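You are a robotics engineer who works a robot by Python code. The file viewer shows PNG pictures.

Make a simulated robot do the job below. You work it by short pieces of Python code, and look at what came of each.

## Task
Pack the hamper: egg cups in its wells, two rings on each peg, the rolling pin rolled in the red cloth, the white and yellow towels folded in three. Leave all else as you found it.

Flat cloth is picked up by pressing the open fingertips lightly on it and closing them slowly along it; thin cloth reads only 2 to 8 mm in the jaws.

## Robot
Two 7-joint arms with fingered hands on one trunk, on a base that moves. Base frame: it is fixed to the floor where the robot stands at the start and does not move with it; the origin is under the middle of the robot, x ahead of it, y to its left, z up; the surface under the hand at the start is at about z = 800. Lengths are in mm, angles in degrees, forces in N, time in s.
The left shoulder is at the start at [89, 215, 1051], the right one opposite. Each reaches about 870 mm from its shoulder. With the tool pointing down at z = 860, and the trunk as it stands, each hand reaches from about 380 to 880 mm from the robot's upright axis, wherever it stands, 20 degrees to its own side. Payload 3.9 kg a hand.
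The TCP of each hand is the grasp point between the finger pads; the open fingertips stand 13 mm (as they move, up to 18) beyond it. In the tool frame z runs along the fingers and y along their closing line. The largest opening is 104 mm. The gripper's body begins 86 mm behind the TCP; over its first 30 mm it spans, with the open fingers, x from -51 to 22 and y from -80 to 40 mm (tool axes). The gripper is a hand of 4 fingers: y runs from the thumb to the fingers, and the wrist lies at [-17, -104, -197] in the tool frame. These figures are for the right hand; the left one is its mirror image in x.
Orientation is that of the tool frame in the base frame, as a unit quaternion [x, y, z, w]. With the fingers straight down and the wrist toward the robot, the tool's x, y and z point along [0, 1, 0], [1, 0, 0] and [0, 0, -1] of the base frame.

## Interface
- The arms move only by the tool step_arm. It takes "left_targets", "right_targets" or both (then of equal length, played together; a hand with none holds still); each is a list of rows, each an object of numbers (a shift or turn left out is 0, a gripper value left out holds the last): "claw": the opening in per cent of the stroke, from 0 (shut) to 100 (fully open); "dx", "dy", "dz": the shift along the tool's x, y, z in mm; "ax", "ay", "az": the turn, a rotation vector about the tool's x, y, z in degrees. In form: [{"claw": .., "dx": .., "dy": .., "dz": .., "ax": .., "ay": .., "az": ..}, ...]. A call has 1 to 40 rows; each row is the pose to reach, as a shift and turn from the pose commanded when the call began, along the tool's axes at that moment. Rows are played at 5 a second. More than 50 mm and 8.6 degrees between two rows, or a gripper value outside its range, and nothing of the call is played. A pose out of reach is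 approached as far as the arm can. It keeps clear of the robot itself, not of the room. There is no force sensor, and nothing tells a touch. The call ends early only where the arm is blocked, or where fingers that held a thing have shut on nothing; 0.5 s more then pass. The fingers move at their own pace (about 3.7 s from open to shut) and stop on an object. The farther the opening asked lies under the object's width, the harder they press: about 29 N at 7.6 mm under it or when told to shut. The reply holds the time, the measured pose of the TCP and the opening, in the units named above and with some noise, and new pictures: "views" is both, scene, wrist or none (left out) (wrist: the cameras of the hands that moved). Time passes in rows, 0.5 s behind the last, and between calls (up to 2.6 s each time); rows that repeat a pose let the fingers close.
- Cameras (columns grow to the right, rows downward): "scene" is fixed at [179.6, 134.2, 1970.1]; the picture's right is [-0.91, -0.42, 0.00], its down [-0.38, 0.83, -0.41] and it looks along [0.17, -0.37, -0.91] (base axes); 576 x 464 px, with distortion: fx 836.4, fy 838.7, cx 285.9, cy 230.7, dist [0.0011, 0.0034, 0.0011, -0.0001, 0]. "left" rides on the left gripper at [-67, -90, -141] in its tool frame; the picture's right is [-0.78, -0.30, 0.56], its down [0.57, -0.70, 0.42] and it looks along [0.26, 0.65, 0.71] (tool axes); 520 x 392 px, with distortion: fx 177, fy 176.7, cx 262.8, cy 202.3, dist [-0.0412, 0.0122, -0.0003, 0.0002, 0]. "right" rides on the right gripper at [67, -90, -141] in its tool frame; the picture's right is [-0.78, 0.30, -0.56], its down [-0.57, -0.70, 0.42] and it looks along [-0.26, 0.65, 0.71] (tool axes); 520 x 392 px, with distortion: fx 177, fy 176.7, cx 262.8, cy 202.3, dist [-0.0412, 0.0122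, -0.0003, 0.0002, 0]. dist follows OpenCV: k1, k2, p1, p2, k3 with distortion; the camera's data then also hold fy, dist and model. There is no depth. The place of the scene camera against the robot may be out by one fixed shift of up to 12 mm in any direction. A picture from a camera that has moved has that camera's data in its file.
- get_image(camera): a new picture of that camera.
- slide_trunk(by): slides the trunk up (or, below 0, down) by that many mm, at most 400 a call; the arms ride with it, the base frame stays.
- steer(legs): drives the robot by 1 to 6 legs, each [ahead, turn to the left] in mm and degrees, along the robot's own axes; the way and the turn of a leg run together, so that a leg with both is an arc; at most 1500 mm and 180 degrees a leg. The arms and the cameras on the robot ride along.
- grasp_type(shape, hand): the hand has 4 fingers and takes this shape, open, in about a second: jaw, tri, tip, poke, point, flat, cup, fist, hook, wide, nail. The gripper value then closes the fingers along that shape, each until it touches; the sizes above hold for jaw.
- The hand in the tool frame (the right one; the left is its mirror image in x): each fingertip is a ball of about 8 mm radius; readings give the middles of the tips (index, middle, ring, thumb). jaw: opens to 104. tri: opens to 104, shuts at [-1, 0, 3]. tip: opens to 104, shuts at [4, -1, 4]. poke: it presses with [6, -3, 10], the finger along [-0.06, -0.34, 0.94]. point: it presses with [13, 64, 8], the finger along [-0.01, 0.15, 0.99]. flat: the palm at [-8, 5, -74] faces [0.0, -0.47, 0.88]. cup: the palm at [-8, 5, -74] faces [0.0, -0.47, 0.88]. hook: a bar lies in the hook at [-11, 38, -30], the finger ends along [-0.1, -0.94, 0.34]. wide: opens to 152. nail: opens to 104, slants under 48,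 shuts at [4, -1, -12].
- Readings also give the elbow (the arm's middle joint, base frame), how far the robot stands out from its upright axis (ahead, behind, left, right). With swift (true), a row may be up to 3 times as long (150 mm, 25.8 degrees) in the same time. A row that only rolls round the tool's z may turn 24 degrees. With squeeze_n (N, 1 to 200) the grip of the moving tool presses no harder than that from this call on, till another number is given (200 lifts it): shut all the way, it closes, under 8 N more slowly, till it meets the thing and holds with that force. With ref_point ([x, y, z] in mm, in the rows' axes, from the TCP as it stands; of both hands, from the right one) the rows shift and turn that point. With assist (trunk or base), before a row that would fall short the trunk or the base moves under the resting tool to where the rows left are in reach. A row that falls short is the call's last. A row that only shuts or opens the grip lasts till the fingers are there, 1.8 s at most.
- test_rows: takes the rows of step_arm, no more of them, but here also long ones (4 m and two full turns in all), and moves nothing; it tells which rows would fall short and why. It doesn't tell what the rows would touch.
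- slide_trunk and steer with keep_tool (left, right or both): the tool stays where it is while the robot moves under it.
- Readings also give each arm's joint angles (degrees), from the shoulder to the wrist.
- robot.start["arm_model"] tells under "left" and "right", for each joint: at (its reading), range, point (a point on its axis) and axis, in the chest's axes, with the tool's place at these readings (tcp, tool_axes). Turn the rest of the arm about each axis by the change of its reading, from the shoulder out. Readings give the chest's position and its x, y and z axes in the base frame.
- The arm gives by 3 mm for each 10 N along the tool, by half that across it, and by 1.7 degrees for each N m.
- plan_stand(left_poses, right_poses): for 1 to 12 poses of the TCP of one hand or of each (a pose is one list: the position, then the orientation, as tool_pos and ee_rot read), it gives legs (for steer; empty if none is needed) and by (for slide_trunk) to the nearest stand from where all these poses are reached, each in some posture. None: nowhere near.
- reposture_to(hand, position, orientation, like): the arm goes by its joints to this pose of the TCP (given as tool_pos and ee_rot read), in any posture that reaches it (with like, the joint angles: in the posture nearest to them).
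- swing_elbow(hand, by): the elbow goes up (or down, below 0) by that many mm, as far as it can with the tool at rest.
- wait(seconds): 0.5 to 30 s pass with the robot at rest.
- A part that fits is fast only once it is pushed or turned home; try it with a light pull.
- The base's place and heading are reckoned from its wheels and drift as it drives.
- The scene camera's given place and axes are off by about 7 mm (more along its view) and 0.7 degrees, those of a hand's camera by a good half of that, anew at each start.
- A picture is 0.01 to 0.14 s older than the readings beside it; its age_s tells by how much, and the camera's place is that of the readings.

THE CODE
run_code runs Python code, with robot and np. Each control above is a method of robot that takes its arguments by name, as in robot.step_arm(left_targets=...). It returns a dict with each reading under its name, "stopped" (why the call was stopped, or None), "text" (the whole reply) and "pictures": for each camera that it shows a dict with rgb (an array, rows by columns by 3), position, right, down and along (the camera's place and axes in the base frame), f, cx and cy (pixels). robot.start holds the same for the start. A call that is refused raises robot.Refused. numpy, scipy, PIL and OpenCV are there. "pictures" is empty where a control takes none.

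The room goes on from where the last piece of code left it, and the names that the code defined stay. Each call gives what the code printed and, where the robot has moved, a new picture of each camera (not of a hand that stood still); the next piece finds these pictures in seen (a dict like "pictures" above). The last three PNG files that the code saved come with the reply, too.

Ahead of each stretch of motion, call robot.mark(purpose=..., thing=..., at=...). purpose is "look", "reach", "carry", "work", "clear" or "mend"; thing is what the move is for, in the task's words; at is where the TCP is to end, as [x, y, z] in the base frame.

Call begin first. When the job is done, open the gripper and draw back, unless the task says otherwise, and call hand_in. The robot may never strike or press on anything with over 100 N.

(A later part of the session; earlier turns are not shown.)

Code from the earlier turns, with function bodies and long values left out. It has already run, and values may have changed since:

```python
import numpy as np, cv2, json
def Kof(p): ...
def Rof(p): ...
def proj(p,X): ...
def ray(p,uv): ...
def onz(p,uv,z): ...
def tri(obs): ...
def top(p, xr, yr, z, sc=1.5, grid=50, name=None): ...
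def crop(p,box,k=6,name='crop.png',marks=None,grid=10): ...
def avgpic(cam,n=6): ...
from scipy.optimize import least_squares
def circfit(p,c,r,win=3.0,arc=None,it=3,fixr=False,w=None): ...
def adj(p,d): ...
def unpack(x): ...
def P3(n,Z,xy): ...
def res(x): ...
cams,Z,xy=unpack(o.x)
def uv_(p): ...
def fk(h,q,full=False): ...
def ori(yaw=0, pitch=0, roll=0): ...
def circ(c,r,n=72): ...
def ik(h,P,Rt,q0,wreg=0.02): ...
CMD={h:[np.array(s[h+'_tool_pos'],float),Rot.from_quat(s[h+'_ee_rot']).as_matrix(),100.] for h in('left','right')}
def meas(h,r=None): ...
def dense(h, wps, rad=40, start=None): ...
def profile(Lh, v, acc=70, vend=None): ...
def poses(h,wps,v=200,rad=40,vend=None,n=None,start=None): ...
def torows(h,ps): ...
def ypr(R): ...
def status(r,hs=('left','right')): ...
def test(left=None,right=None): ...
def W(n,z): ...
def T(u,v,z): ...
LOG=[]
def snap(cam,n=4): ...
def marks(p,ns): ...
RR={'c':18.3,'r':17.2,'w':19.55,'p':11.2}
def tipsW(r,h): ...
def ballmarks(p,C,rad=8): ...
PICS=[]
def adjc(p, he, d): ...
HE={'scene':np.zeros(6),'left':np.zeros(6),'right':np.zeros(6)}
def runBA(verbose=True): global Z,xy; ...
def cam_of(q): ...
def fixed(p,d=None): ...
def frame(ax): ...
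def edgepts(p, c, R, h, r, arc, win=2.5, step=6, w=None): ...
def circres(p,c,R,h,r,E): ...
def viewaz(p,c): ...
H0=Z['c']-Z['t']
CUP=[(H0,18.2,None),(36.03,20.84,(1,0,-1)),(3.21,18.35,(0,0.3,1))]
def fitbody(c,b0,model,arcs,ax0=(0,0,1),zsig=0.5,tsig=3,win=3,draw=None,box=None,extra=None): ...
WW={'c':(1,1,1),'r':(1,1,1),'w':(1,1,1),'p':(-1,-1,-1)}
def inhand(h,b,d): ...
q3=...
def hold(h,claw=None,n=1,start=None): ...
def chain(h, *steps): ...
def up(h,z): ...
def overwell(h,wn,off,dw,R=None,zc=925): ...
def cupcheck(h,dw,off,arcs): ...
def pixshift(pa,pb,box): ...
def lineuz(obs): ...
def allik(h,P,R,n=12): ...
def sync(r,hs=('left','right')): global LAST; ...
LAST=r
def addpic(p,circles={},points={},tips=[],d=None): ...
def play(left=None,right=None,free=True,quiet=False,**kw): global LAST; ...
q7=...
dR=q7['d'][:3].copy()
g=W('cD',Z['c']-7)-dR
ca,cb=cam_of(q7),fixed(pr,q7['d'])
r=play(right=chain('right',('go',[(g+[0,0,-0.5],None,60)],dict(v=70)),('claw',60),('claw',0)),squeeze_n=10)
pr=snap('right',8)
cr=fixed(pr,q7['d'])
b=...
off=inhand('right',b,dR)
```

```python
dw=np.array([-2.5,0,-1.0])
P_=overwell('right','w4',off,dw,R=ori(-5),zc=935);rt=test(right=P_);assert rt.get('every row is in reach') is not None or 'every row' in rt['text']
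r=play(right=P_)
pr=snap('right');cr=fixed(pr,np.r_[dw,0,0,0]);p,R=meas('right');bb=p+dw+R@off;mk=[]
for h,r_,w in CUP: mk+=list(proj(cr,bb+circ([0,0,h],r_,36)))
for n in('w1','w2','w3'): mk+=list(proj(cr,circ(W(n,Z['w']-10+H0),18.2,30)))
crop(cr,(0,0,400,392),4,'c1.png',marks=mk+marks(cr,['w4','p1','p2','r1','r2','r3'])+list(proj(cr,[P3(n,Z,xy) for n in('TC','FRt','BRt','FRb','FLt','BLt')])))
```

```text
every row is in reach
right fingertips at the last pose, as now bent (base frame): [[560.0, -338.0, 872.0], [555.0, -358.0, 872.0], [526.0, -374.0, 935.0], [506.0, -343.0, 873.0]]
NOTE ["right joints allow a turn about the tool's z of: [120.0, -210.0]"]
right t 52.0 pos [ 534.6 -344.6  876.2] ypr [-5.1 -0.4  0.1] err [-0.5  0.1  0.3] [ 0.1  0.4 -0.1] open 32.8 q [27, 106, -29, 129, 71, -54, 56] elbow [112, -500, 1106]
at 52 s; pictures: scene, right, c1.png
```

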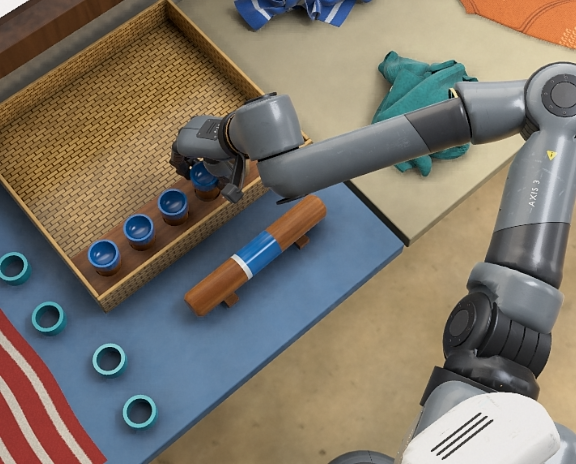

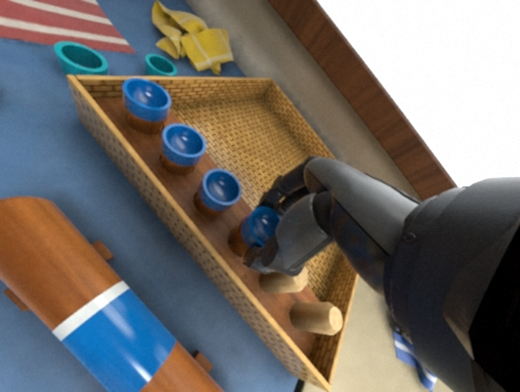

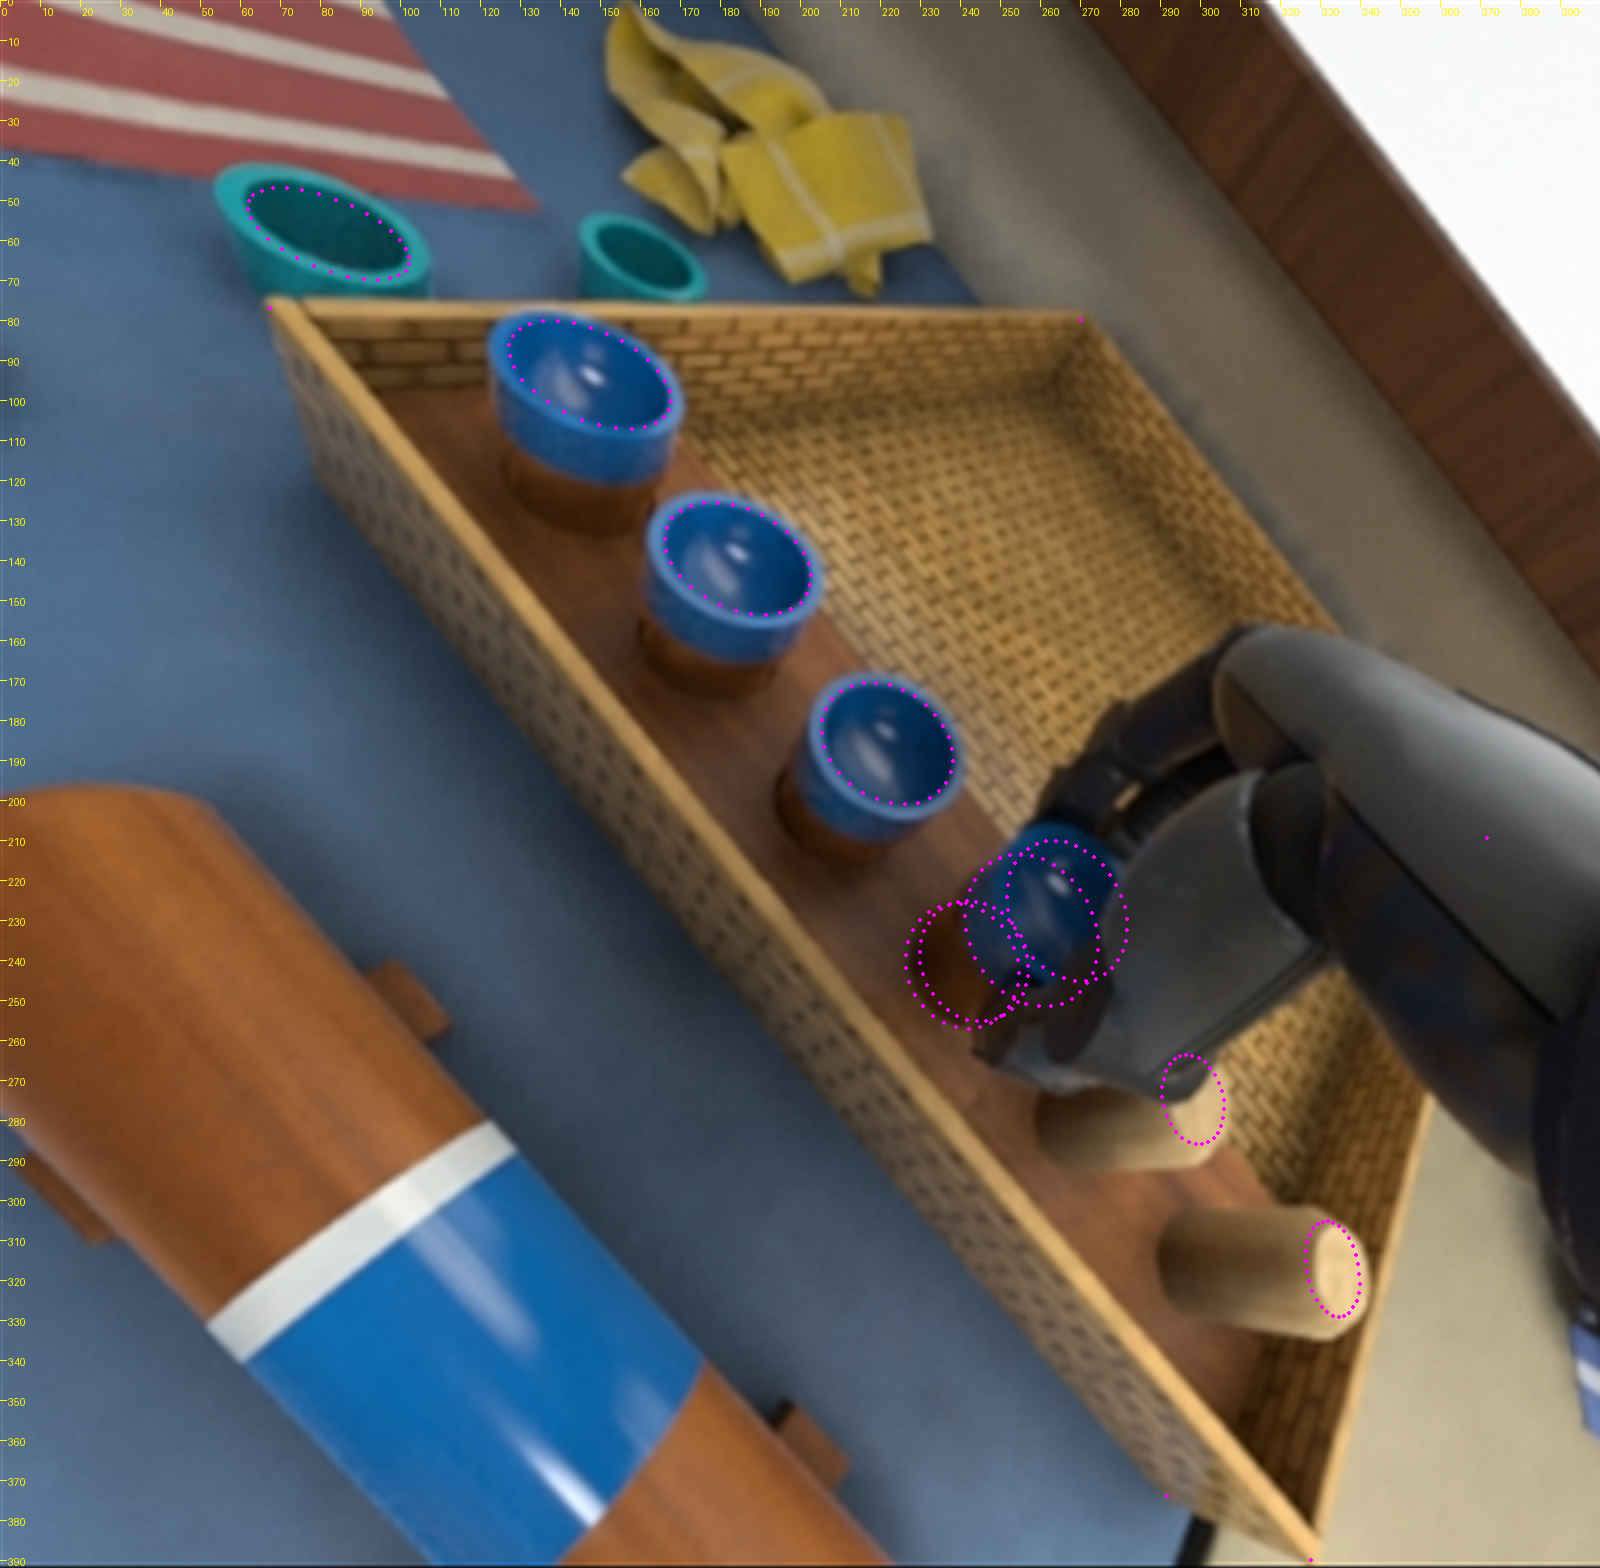

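```python
import inspect
zn=['c','r','w','p','h','t','k'];Z['k']=Z['w']-10+H0;RR['k']=18.3;WW['k']=(1,1,1)
for i in(1,2,3): xy[f'k{i}']=xy[f'w{i}'].copy()
def runBA(verbose=True):
    global xy,Z
    nm=list(xy);wi=[i for i,q in enumerate(PICS) if q['cam']!='scene'];k0=18+len(zn)
    x=np.r_[HE['scene'],HE['left'],HE['right'],[Z[k] for k in zn],np.concatenate([xy[n] for n in nm]),np.concatenate([PICS[i].get('d',np.zeros(6)) for i in wi])]
    def un(x):
        he=dict(scene=x[:6],left=x[6:12],right=x[12:18]);Zz=dict(zip(zn,x[18:k0]));XY={n:x[k0+2*i:k0+2+2*i] for i,n in enumerate(nm)}
        k=k0+2*len(nm);D={i:x[k+6*j:k+6*j+6] for j,i in enumerate(wi)};return he,Zz,XY,D
    def f(x,rep=False):
        he,Zz,XY,D=un(x);o=[he['scene']/np.array([9,9,11,.45,.45,.45]),he['left']/np.array([2,2,3,.3,.3,.3]),he['right']/np.array([2,2,3,.3,.3,.3])]
        for i,q in enumerate(PICS):
            c=adjc(q['p'],he[q['cam']],D.get(i))
            if i in D:o.append(D[i]/np.array([2,2,2,.25,.25,.25]))
            X=np.array([P3(n,Zz,XY) for n,_,_ in q['obs']]);e=proj(c,X)-np.array([a[1] for a in q['obs']]);o.append((e/np.array([a[2] for a in q['obs']])[:,None]).ravel())
            if rep and i>=len(PICS)-verbose: print(i,q['cam'],D.get(i,np.zeros(6)).round(2),'max',np.abs(e).max().round(2),[(a[0],ee.round(1)) for a,ee in zip(q['obs'],e) if np.abs(ee).max()>2*a[2]])
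            if q['tips']:
                c=adjc(q['p'],he[q['cam']],None);tp,Rt=meas(q['cam'],q['p']['read'])
                e=proj(c,np.array([a[0] for a in q['tips']])@Rt.T+tp)-np.array([a[1] for a in q['tips']]);o.append((e/np.array([a[2] for a in q['tips']])[:,None]).ravel())
        a=XY['FL']-XY['FR'];b=XY['BL']-XY['FL']
        o+=[(XY['w1']-2*XY['w2']+XY['w3'])/0.2,(XY['w2']-2*XY['w3']+XY['w4'])/0.2,(XY['FL']-XY['FR']-XY['BL']+XY['BR'])/0.5,[a@b/np.linalg.norm(a)/0.5,(Zz['t']-800)/8]]
        return np.concatenate(o)
    o=least_squares(f,x,loss='soft_l1',x_scale='jac',max_nfev=25);he,Z,xy,D=un(o.x);HE.update(he)
    for i in D:PICS[i]['d']=D[i]
    if verbose: f(o.x,True);print({k:v.round(2).tolist() for k,v in HE.items()},{k:round(float(v),1) for k,v in Z.items()},round(o.cost,1))
ps=snap('scene');addpic(ps,{'k1':None,'k2':None,'k3':None})
q8=addpic(pr,{'k1':None,'k2':None,'k3':None,'p2':None,'r3':None,'r4':None},{'FLt':(66,74.3),'BLt':(271,78),'red1':(136,52.3)},d=np.r_[dw,0,0,0]);runBA(3)
print([(xy[f'k{i}']-xy[f'w{i}']).round(1) for i in(1,2,3)])
cr=cam_of(q8);bb=p+q8['d'][:3]+R@off;print(bb-W('w4',Z['w']),pixshift(LOG[-3],LOG[-2],(243,208,275,242)))
mk=[]
for h,r_,w in CUP: mk+=list(proj(cr,bb+circ([0,0,h],r_,36)))
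cr=dict(cr);cr['rgb']=np.clip(cr['rgb']*2.0,0,255).astype(np.uint8)
crop(cr,(200,180,300,280),9,'c1.png',marks=mk+marks(cr,['w4']))
cs=fixed(ps);mk=[]
for h,r_,w in CUP: mk+=list(proj(cs,bb+circ([0,0,h],r_,36)))
crop(cs,(160,140,250,230),10,'c2.png',marks=mk+marks(cs,['w4']))
```

```text
k1 [-1.4  0.2] r 18.34 e 0.11 72 
  k2 [-1.4  0. ] r 18.34 e 0.1 72 
  k3 [-1.  -0.1] r 18.28 e 0.1 71 
  k1 [-0.2  0.7] r 18.34 e 0.11 70 
  k2 [-0.4  0.2] r 18.28 e 0.1 72 
  k3 [-0.3 -0.5] r 18.31 e 0.1 72 
  p2 [-0.1 -3.8] r 11.58 e 0.1 70 
  r3 [2.6 2.7] r 17.33 e 0.11 72 
  r4 [4.8 2.9] r 17.28 e 0.09 72 
9 right [-3.28  2.25 -0.95  0.02  0.07  0.07] max 0.27 []
10 scene [0. 0. 0. 0. 0. 0.] max 0.03 []
11 right [-1.45 -0.14 -2.98  0.09  0.17  0.04] max 0.62 []
{'scene': [-5.34, 1.18, 8.13, 0.07, -0.07, -0.13], 'left': [0.4, 2.07, -1.02, 0.35, 0.1, 0.35], 'right': [2.65, 2.85, -1.55, -0.44, -0.34, -0.19]} {'c': 846.3, 'r': 816.1, 'w': 826.0, 'p': 872.4, 'h': 848.9, 't': 794.3, 'k': 866.5} 38.7
[array([-0.7, -0.3]), array([-0.8, -0.5]), array([-0.4, -0.7])]
[-0.23803395 -0.01337097  2.84082126] (array([ 0. , -0.5]), 0.815754234790802)
at 52 s; pictures: c1.png, c2.png
```

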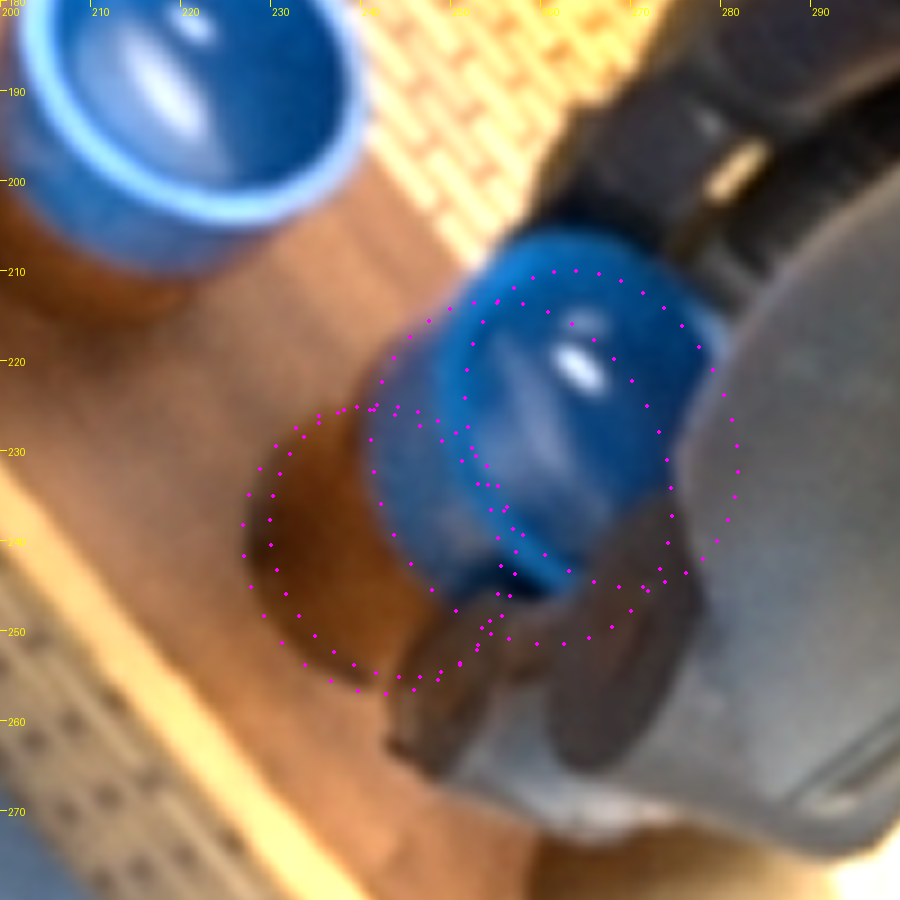

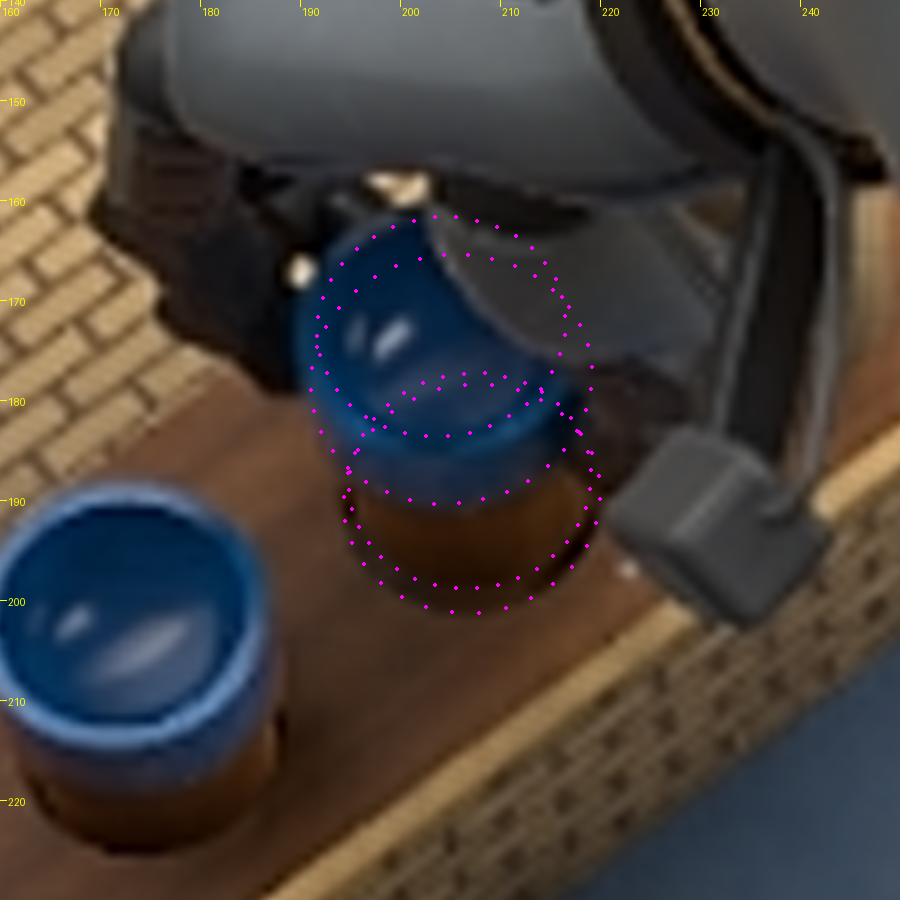

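```python
e=W('w4',Z['w']-11.5)-bb+[-0.2,0,0.5];p0=CMD['right'][0].copy();print(e)
robot.mark(purpose='carry',thing='egg cup',at=(p0+e).tolist())
r=play(right=poses('right',[(p0+e,)],v=35),free=False)
pr2=snap('right');sh=pixshift(pr,pr2,(243,208,275,242));print(sh)
assert np.abs(sh[0]).max()<1.1
# ring profile from the pictures so far
cc=cam_of(q7);print(circfit(cc,W('r4',Z['r']),23,w=(-1,-1,-1)))
for q_,n in[(PICS[0],'r1'),(PICS[0],'r2'),(PICS[1],'r1')]: print(circfit(cam_of(q_),W(n,Z['r']),23,w=(-1,-1,-1)))
c3=cam_of(q3);Es=[(W(n,0),edgepts(c3,W(n,0),np.eye(3),815,14.8,(viewaz(c3,W(n,0))-70,viewaz(c3,W(n,0))+70),win=4,w=(1,0.3,0.5))) for n in('p1','p2')]
o=least_squares(lambda x:np.concatenate([circres(c3,b_,np.eye(3),x[0],x[1],E) for b_,E in Es]),[815,15],loss='soft_l1',f_scale=.3);print('peg foot',o.x)
for yw in(10,20): test(right=poses('right',[(up('right',925),),(W('r1',900),ori(yw)),(W('r1',812),),(W('r1',930),),(W('p2',930),),(W('p2',850),)]))
```

```text
[  0.03803395   0.01337097 -13.84082126]
NOTE ["right joints allow a turn about the tool's z of: [120.0, -210.0]"]
right t 53.0 pos [ 535.6 -344.7  861.8] ypr [-4.9 -0.   0.2] err [ 0.7 -0.1 -0.4] [ 0.1 -0.1  0.1] open 32.8 q [26, 105, -30, 129, 68, -52, 58] elbow [113, -501, 1101]
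(array([0.25, 0.25]), 0.9820928573608398)
(array([ 746.75540791, -117.24569976,  816.0892525 ]), np.float64(23.026132919584967), 0.02805990940299729, 72)
(array([472.68212873,  -8.27199982, 816.0892525 ]), np.float64(22.648715449461452), 0.11670961749233164, 68)
(array([547.22771326, -54.57560577, 816.0892525 ]), np.float64(22.616884238580713), 0.010089741781355244, 72)
(array([472.66930314,  -8.05653844, 816.0892525 ]), np.float64(22.87831372847142), 0.02195975727909527, 72)
peg foot [813.57367672  14.98458438]
every row is in reach
right fingertips at the last pose, as now bent (base frame): [[509.0, -446.0, 846.0], [509.0, -466.0, 846.0], [487.0, -489.0, 914.0], [458.0, -464.0, 847.0]]
every row is in reach
right fingertips at the last pose, as now bent (base frame): [[506.0, -442.0, 846.0], [510.0, -462.0, 846.0], [492.0, -489.0, 914.0], [460.0, -469.0, 847.0]]
at 53 s; pictures: scene, right
```

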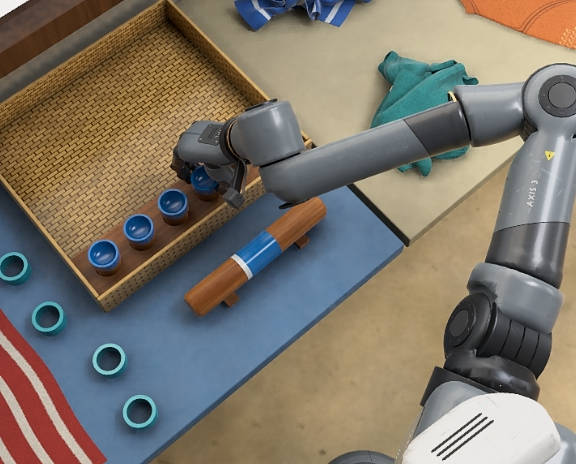

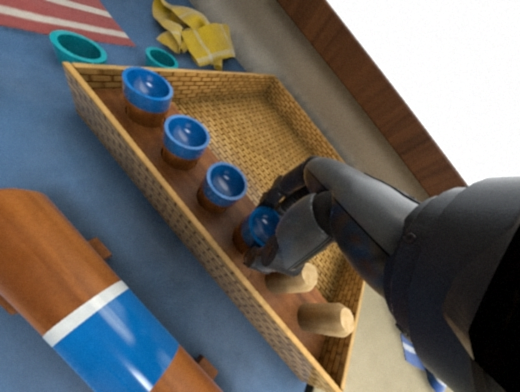

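```python
robot.mark(purpose='clear',thing='egg cup',at=up('right',920).tolist())
play(right=hold('right',54),free=False,quiet=True)
Rr=ori(10);dR=np.array([-1.5,1.0,-2.0])
def getring(n,dR,zup=925):
    g=W(n,Z['r']-4.5)-dR-Rr@np.array([0,3,0]);robot.mark(purpose='reach',thing='ring',at=g.tolist())
    return play(right=chain('right',('go',[(up('right',zup),None,58),(np.r_[g[:2],905],Rr,66),(g,None,62)],dict(v=220,rad=40,vend=60)),('claw',62),('claw',0)),squeeze_n=10)
r=getring('r1',dR);print(r['right_fingertips'])
pr=snap('right');cr=fixed(pr,np.r_[dR,0,0,0])
crop(cr,(120,60,420,392),4,'c1.png',marks=marks(cr,['r1','r2','r3','r4','k1','k2'])+list(proj(cr,[P3(n,Z,xy) for n in('red0','red1','TL','FLt','FLb')])))
```

```text
NOTE ["right joints allow a turn about the tool's z of: [120.0, -210.0]"]
NOTE ["right joints allow a turn about the tool's z of: [80.0, -250.0]"]
right t 60.1 pos [471.4 -10.1 813.8] ypr [10.1  0.   0.2] err [ 0.2 -0.4  0.2] [0.2 0.  0.1] open 34.3 q [59, 51, -66, 135, 37, -89, 82] elbow [313, -387, 957]
[[9.4, 26.1, 4.3], [-11.2, 21.9, 3.9], [-30.2, -6.9, -60.1], [-0.2, -27.7, 2.9]]
at 60 s; pictures: scene, right, c1.png
```

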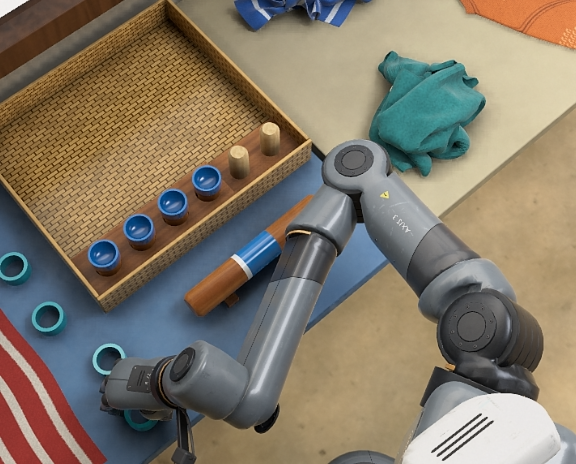

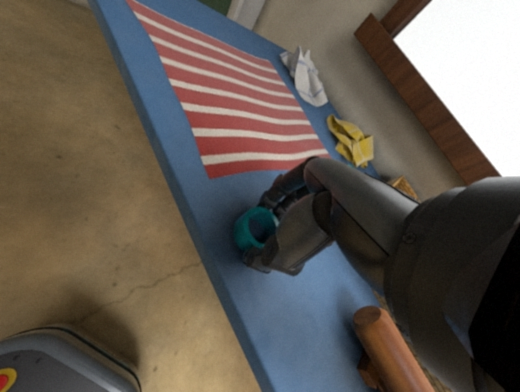

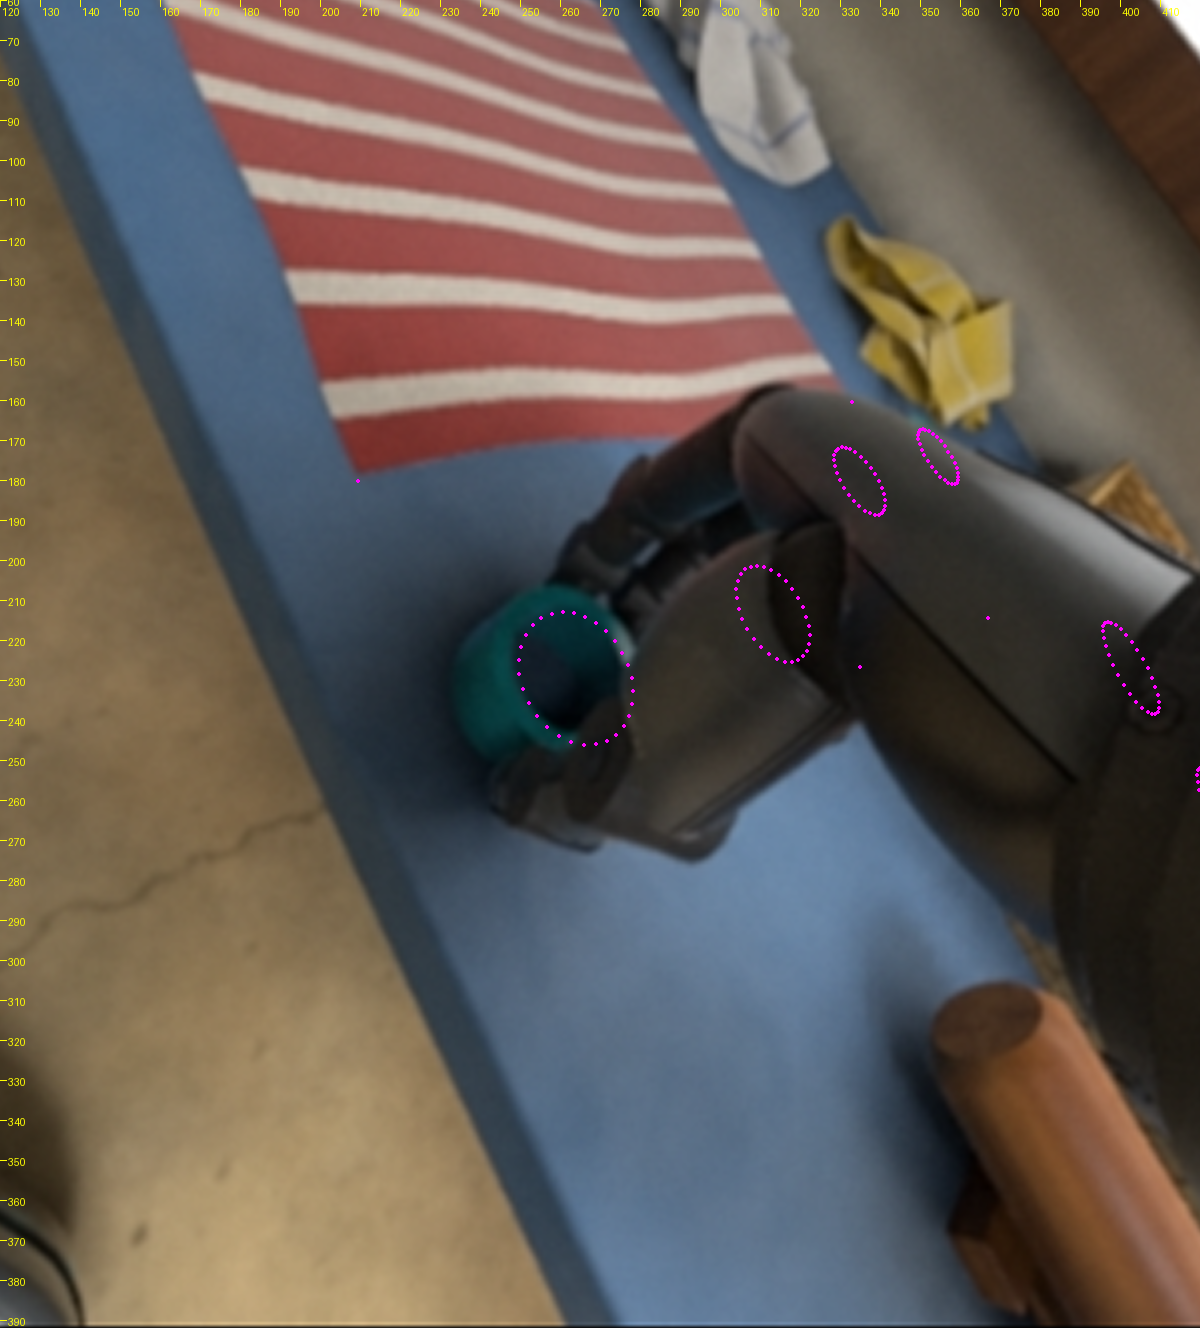

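```python
HR=Z['r']-Z['t'];RING=[(HR,17.2,(0,1,0.3)),(0.3,23,(1,-1,0.5))]
def ringfit(n,dR,pr):
    cr=fixed(pr,np.r_[dR,0,0,0]);cr['rgb']=np.clip(cr['rgb']*1.6,0,255).astype(np.uint8);p,R=meas('right');b0=p+dR+R@np.array([-0.5,4,0]);b0[2]=Z['t']
    b,ax=fitbody(cr,b0,RING,[[(-20,165)],[(80,170)]],draw='c1.png',box=(215,185,305,275),win=3.5,tsig=1)
    o_=inhand('right',b,dR);print('off',o_.round(1));return o_
off=ringfit('r1',dR,pr)
assert np.linalg.norm(off[:2]-[-0.5,4])<4
def overpeg(n,off,dw,zc=925):
    tgt=W(n,Z['p']+5)-Rr@off-dw;robot.mark(purpose='carry',thing='ring',at=(tgt-[0,0,45]).tolist())
    return play(right=poses('right',[(up('right',zc),),(np.r_[tgt[:2],zc],Rr),(tgt,)],v=220,rad=45,vend=80))
dw=np.array([-1.5,-0.5,-3.0])
r=overpeg('p2',off,dw,zc=928)
def showring(dw,off,n):
    pr=snap('right');ps=snap('scene');p,R=meas('right');bb=p+dw+R@off
    out=[]
    for c_ in(fixed(pr,np.r_[dw,0,0,0]),fixed(ps)):
        mk=[]
        for h,r_ in[(HR,17.2),(0,23)]: mk+=list(proj(c_,bb+circ([0,0,h],r_,36)))
        mk+=list(proj(c_,circ(W(n,814),15,24)))+marks(c_,['p1','p2','k3','k2'])
        out.append((c_,mk))
    crop(out[0][0],(60,60,340,300),5,'c2.png',marks=out[0][1]);u_,v_=proj(out[1][0],bb)[0].astype(int);crop(out[1][0],(u_-60,v_-45,u_+50,v_+55),8,'c3.png',marks=out[1][1])
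    return pr,ps,bb
pr,ps,bb=showring(dw,off,'p2')
```

```text
base [473.1  -7.4 794.3] tilt [0. 3.] sd [0.5 0.6 0.5 0.8 1.5] med 0.41 [47, 22]
off [ 1.   3.5 17.5]
NOTE ["right joints allow a turn about the tool's z of: [170.0, -110.0]"]
right t 63.8 pos [ 484.6 -459.9  897.4] ypr [10.1 -0.2 -0.1] err [ 0.1 -0.3 -0.5] [-0.2  0.1  0.1] open 33.9 q [-8, 70, 29, 119, 77, -80, 7] elbow [69, -500, 939]
at 64 s; pictures: scene, right, c1.png, c2.png, c3.png
```

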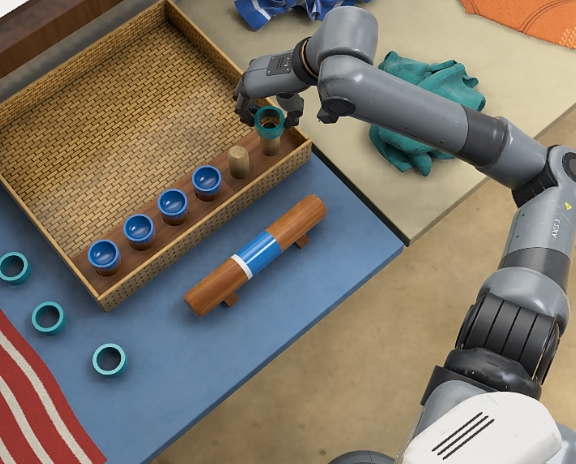

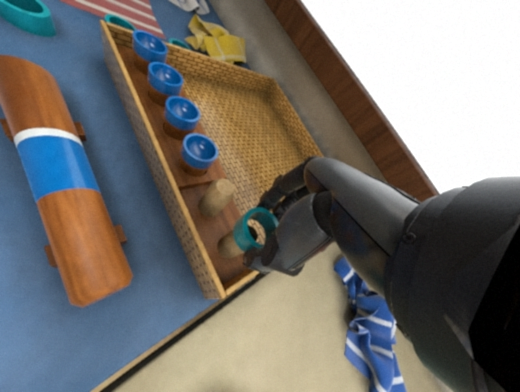

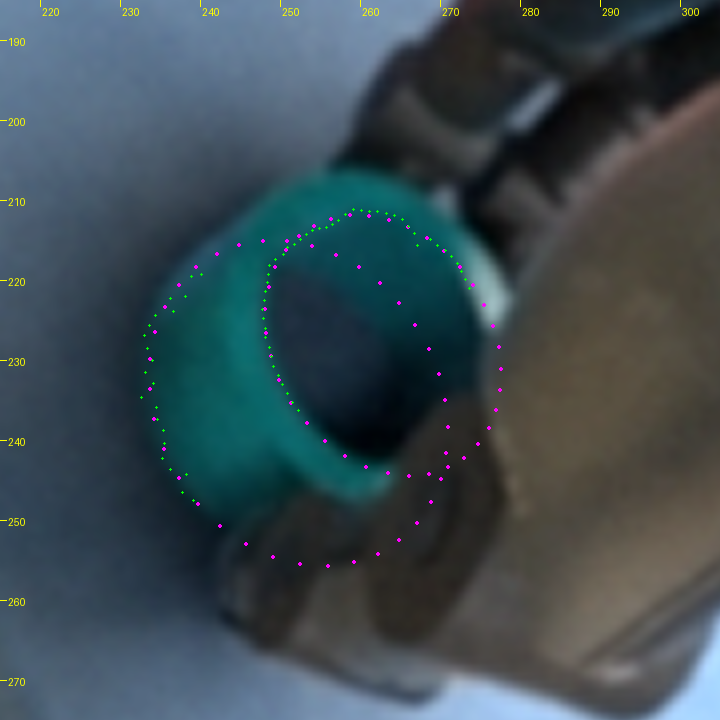

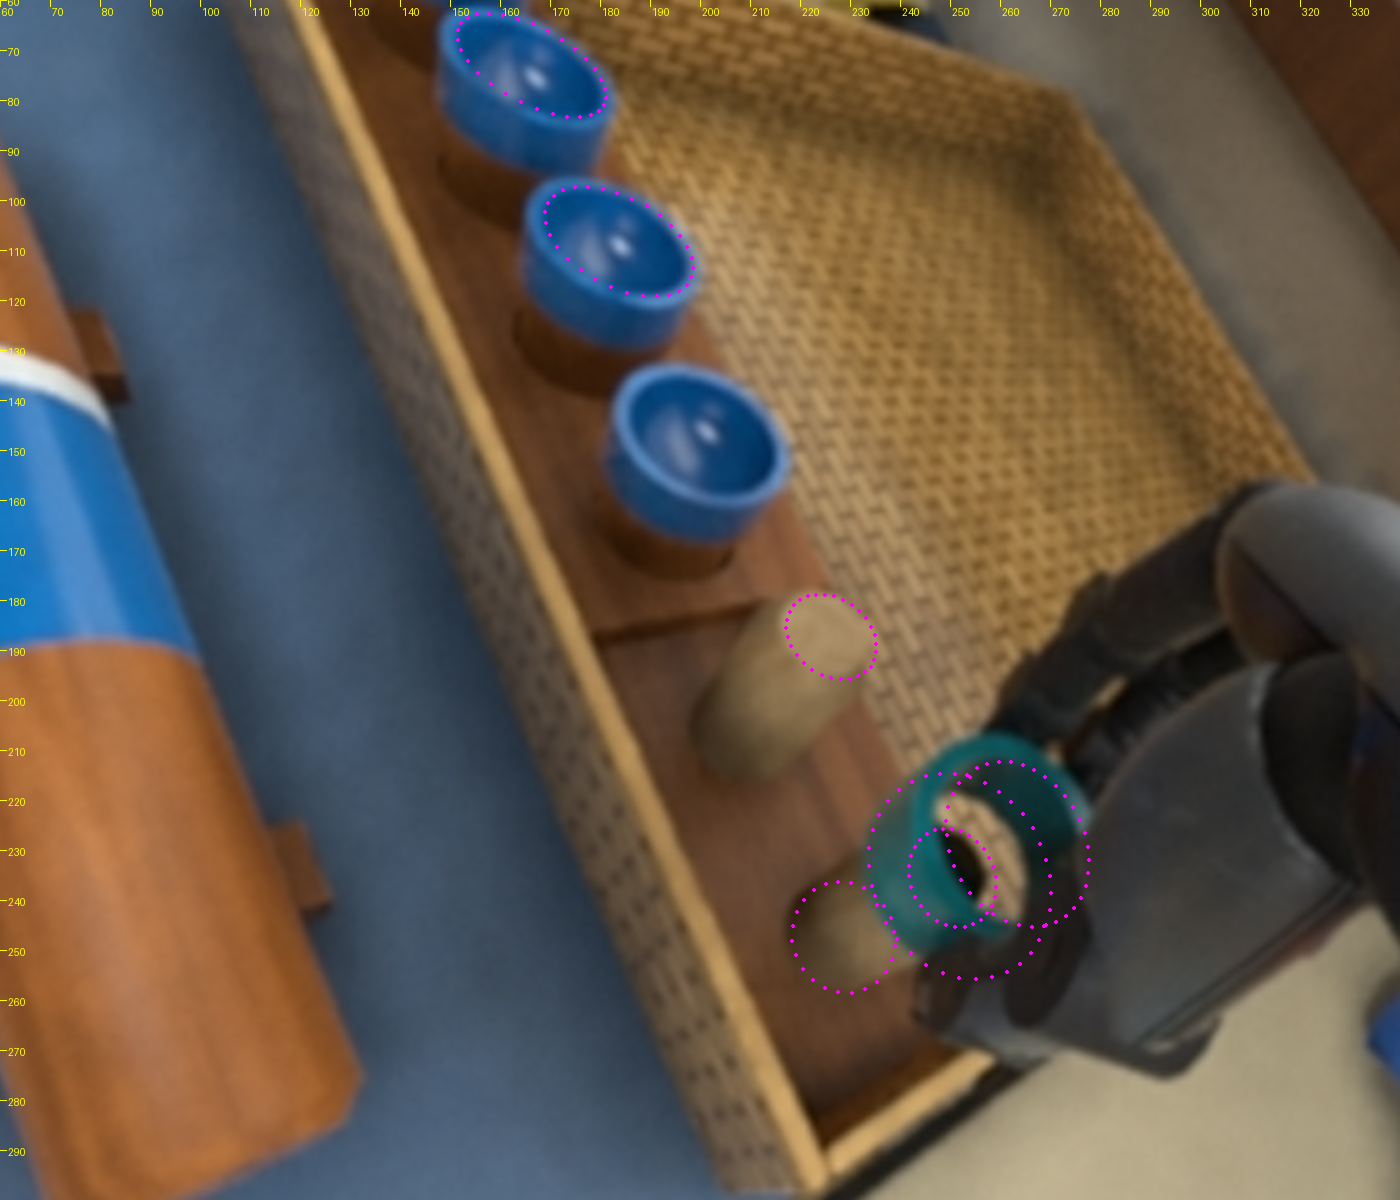

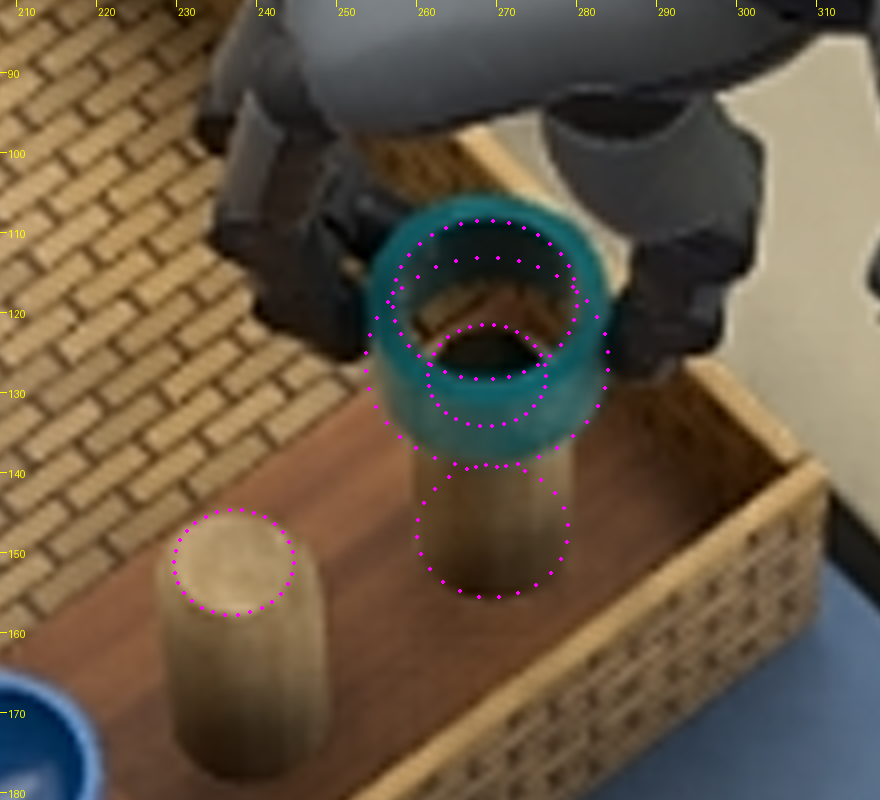

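```python
def thread(n,bb,zb):
    e=W(n,zb)-bb;p0=CMD['right'][0].copy();assert np.linalg.norm(e[:2])<4
    robot.mark(purpose='carry',thing='ring',at=(p0+e).tolist())
    return play(right=poses('right',[(p0+[e[0],e[1],-4],),(p0+e,)],v=60,rad=3),free=False)
r=thread('p2',bb,832)
pr2=snap('right');ps=snap('scene');crop(ps,(220,90,330,190),8,'c3.png');crop(pr2,(200,170,320,290),7,'c2.png')
```

```text
NOTE ["right joints allow a turn about the tool's z of: [150.0, -180.0]"]
right t 65.3 pos [ 485.3 -459.2  852.3] ypr [10.1  0.2 -0. ] err [ 0.8  0.3 -0.5] [ 0.  -0.2  0.1] open 33.5 q [-12, 66, 26, 120, 72, -76, 5] elbow [56, -493, 920]
at 65 s; pictures: scene, right, c3.png, c2.png
```

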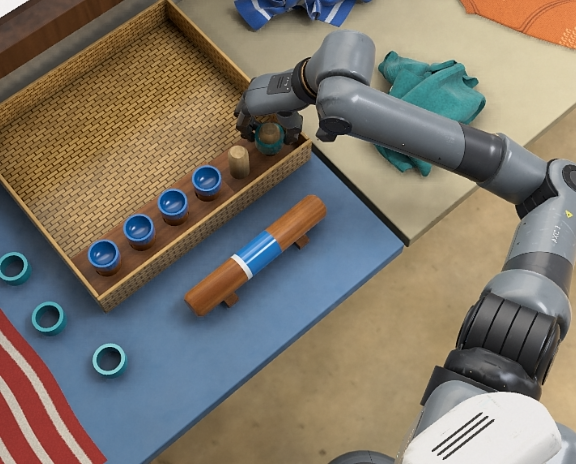

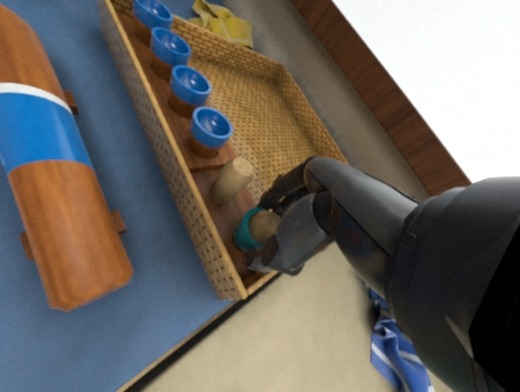

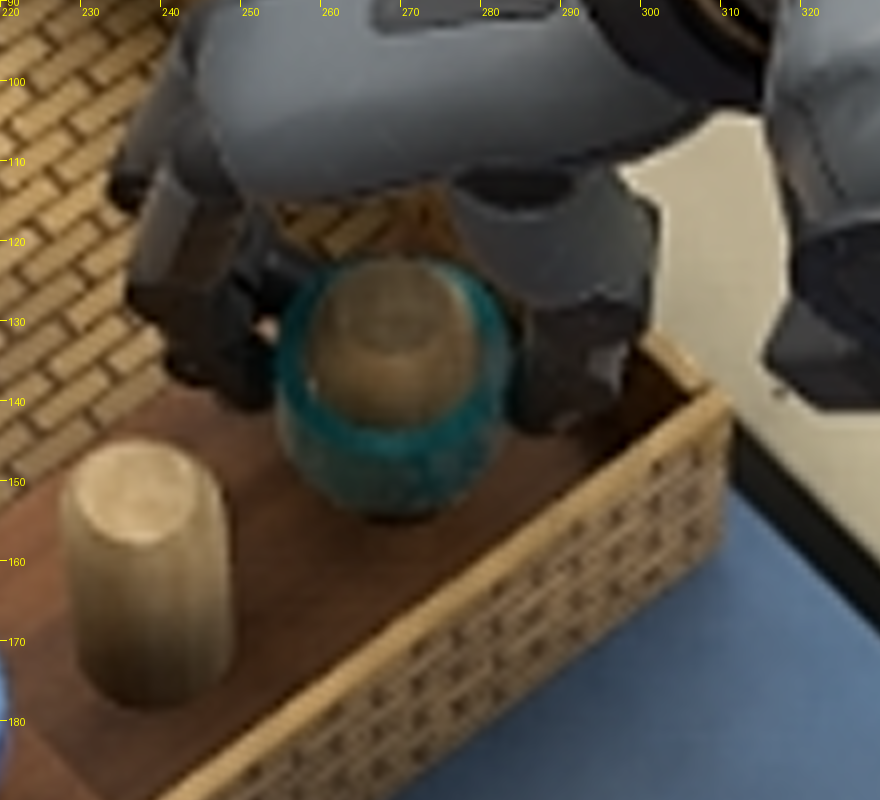

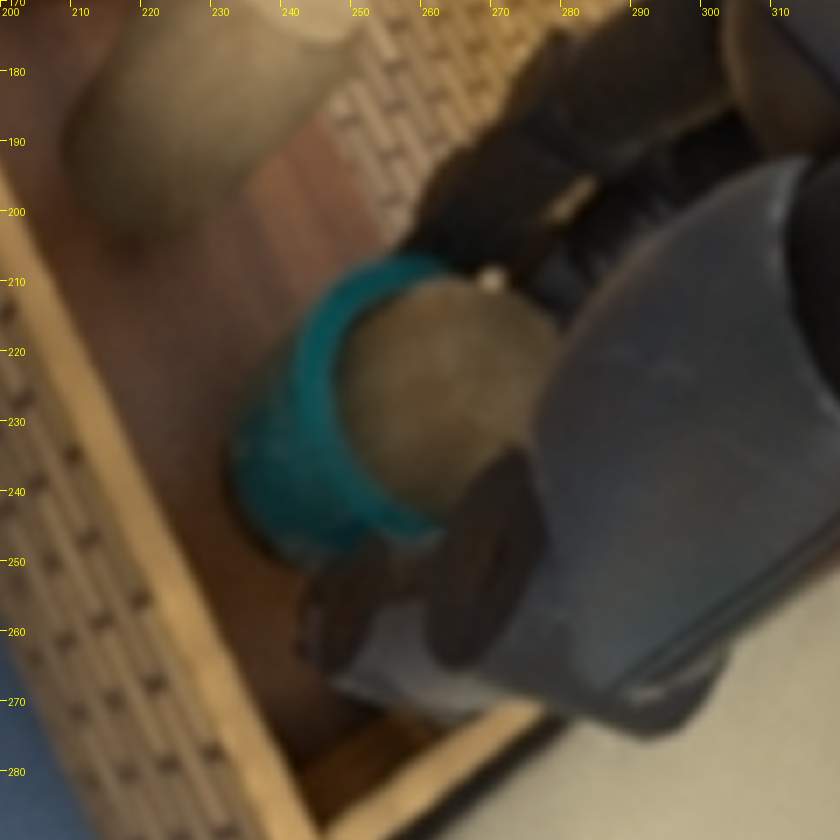

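```python
def letgo(thing='ring'):
    robot.mark(purpose='clear',thing=thing,at=up('right',920).tolist());play(right=hold('right',46),free=False,quiet=True)
def getring(n,dR,zup=925):
    g=W(n,Z['r']-4.5)-dR-Rr@np.array([0.5,3.3,0]);robot.mark(purpose='reach',thing='ring',at=g.tolist())
    return play(right=chain('right',('go',[(up('right',zup),None,48),(np.r_[g[:2],915],Rr,66),(g,None,62)],dict(v=230,rad=40,vend=60)),('claw',62),('claw',0)),squeeze_n=10)
letgo()
dR=np.array([-2,1.5,-2.0]);r=getring('r2',dR);print(r['right_fingertips'])
pr=snap('right');off=ringfit('r2',dR,pr)
assert np.linalg.norm(off[:2]-[0.5,3.5])<3.5 and 30<r['right_opening']<40
r=overpeg('p2',off,dw,zc=928)
pr,ps,bb=showring(dw,off,'p2')
```

```text
NOTE ["right joints allow a turn about the tool's z of: [150.0, -180.0]"]
NOTE ["right joints allow a turn about the tool's z of: [100.0, -230.0]"]
right t 72.2 pos [546.4 -56.9 814.3] ypr [10.   0.2 -0.1] err [0.3 0.3 0.7] [-0.1 -0.2 -0. ] open 34.3 q [50, 50, -54, 125, 37, -84, 66] elbow [293, -397, 930]
[[9.1, 25.4, 4.6], [-10.9, 21.9, 4.0], [-30.1, -7.2, -58.3], [0.6, -28.6, 3.0]]
base [547.  -53.  794.3] tilt [-0.   0.9] sd [0.5 0.4 0.5 0.8 1.2] med 0.31 [47, 23]
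off [ 2.   2.9 18. ]
NOTE ["right joints allow a turn about the tool's z of: [160.0, -110.0]"]
right t 75.8 pos [ 484.9 -461.   898.6] ypr [10.   0.1 -0.1] err [-0.3 -0.5  0.2] [-0.1 -0.1 -0. ] open 33.5 q [-9, 71, 30, 119, 78, -80, 7] elbow [66, -502, 943]
at 76 s; pictures: scene, right, c1.png, c2.png, c3.png
```

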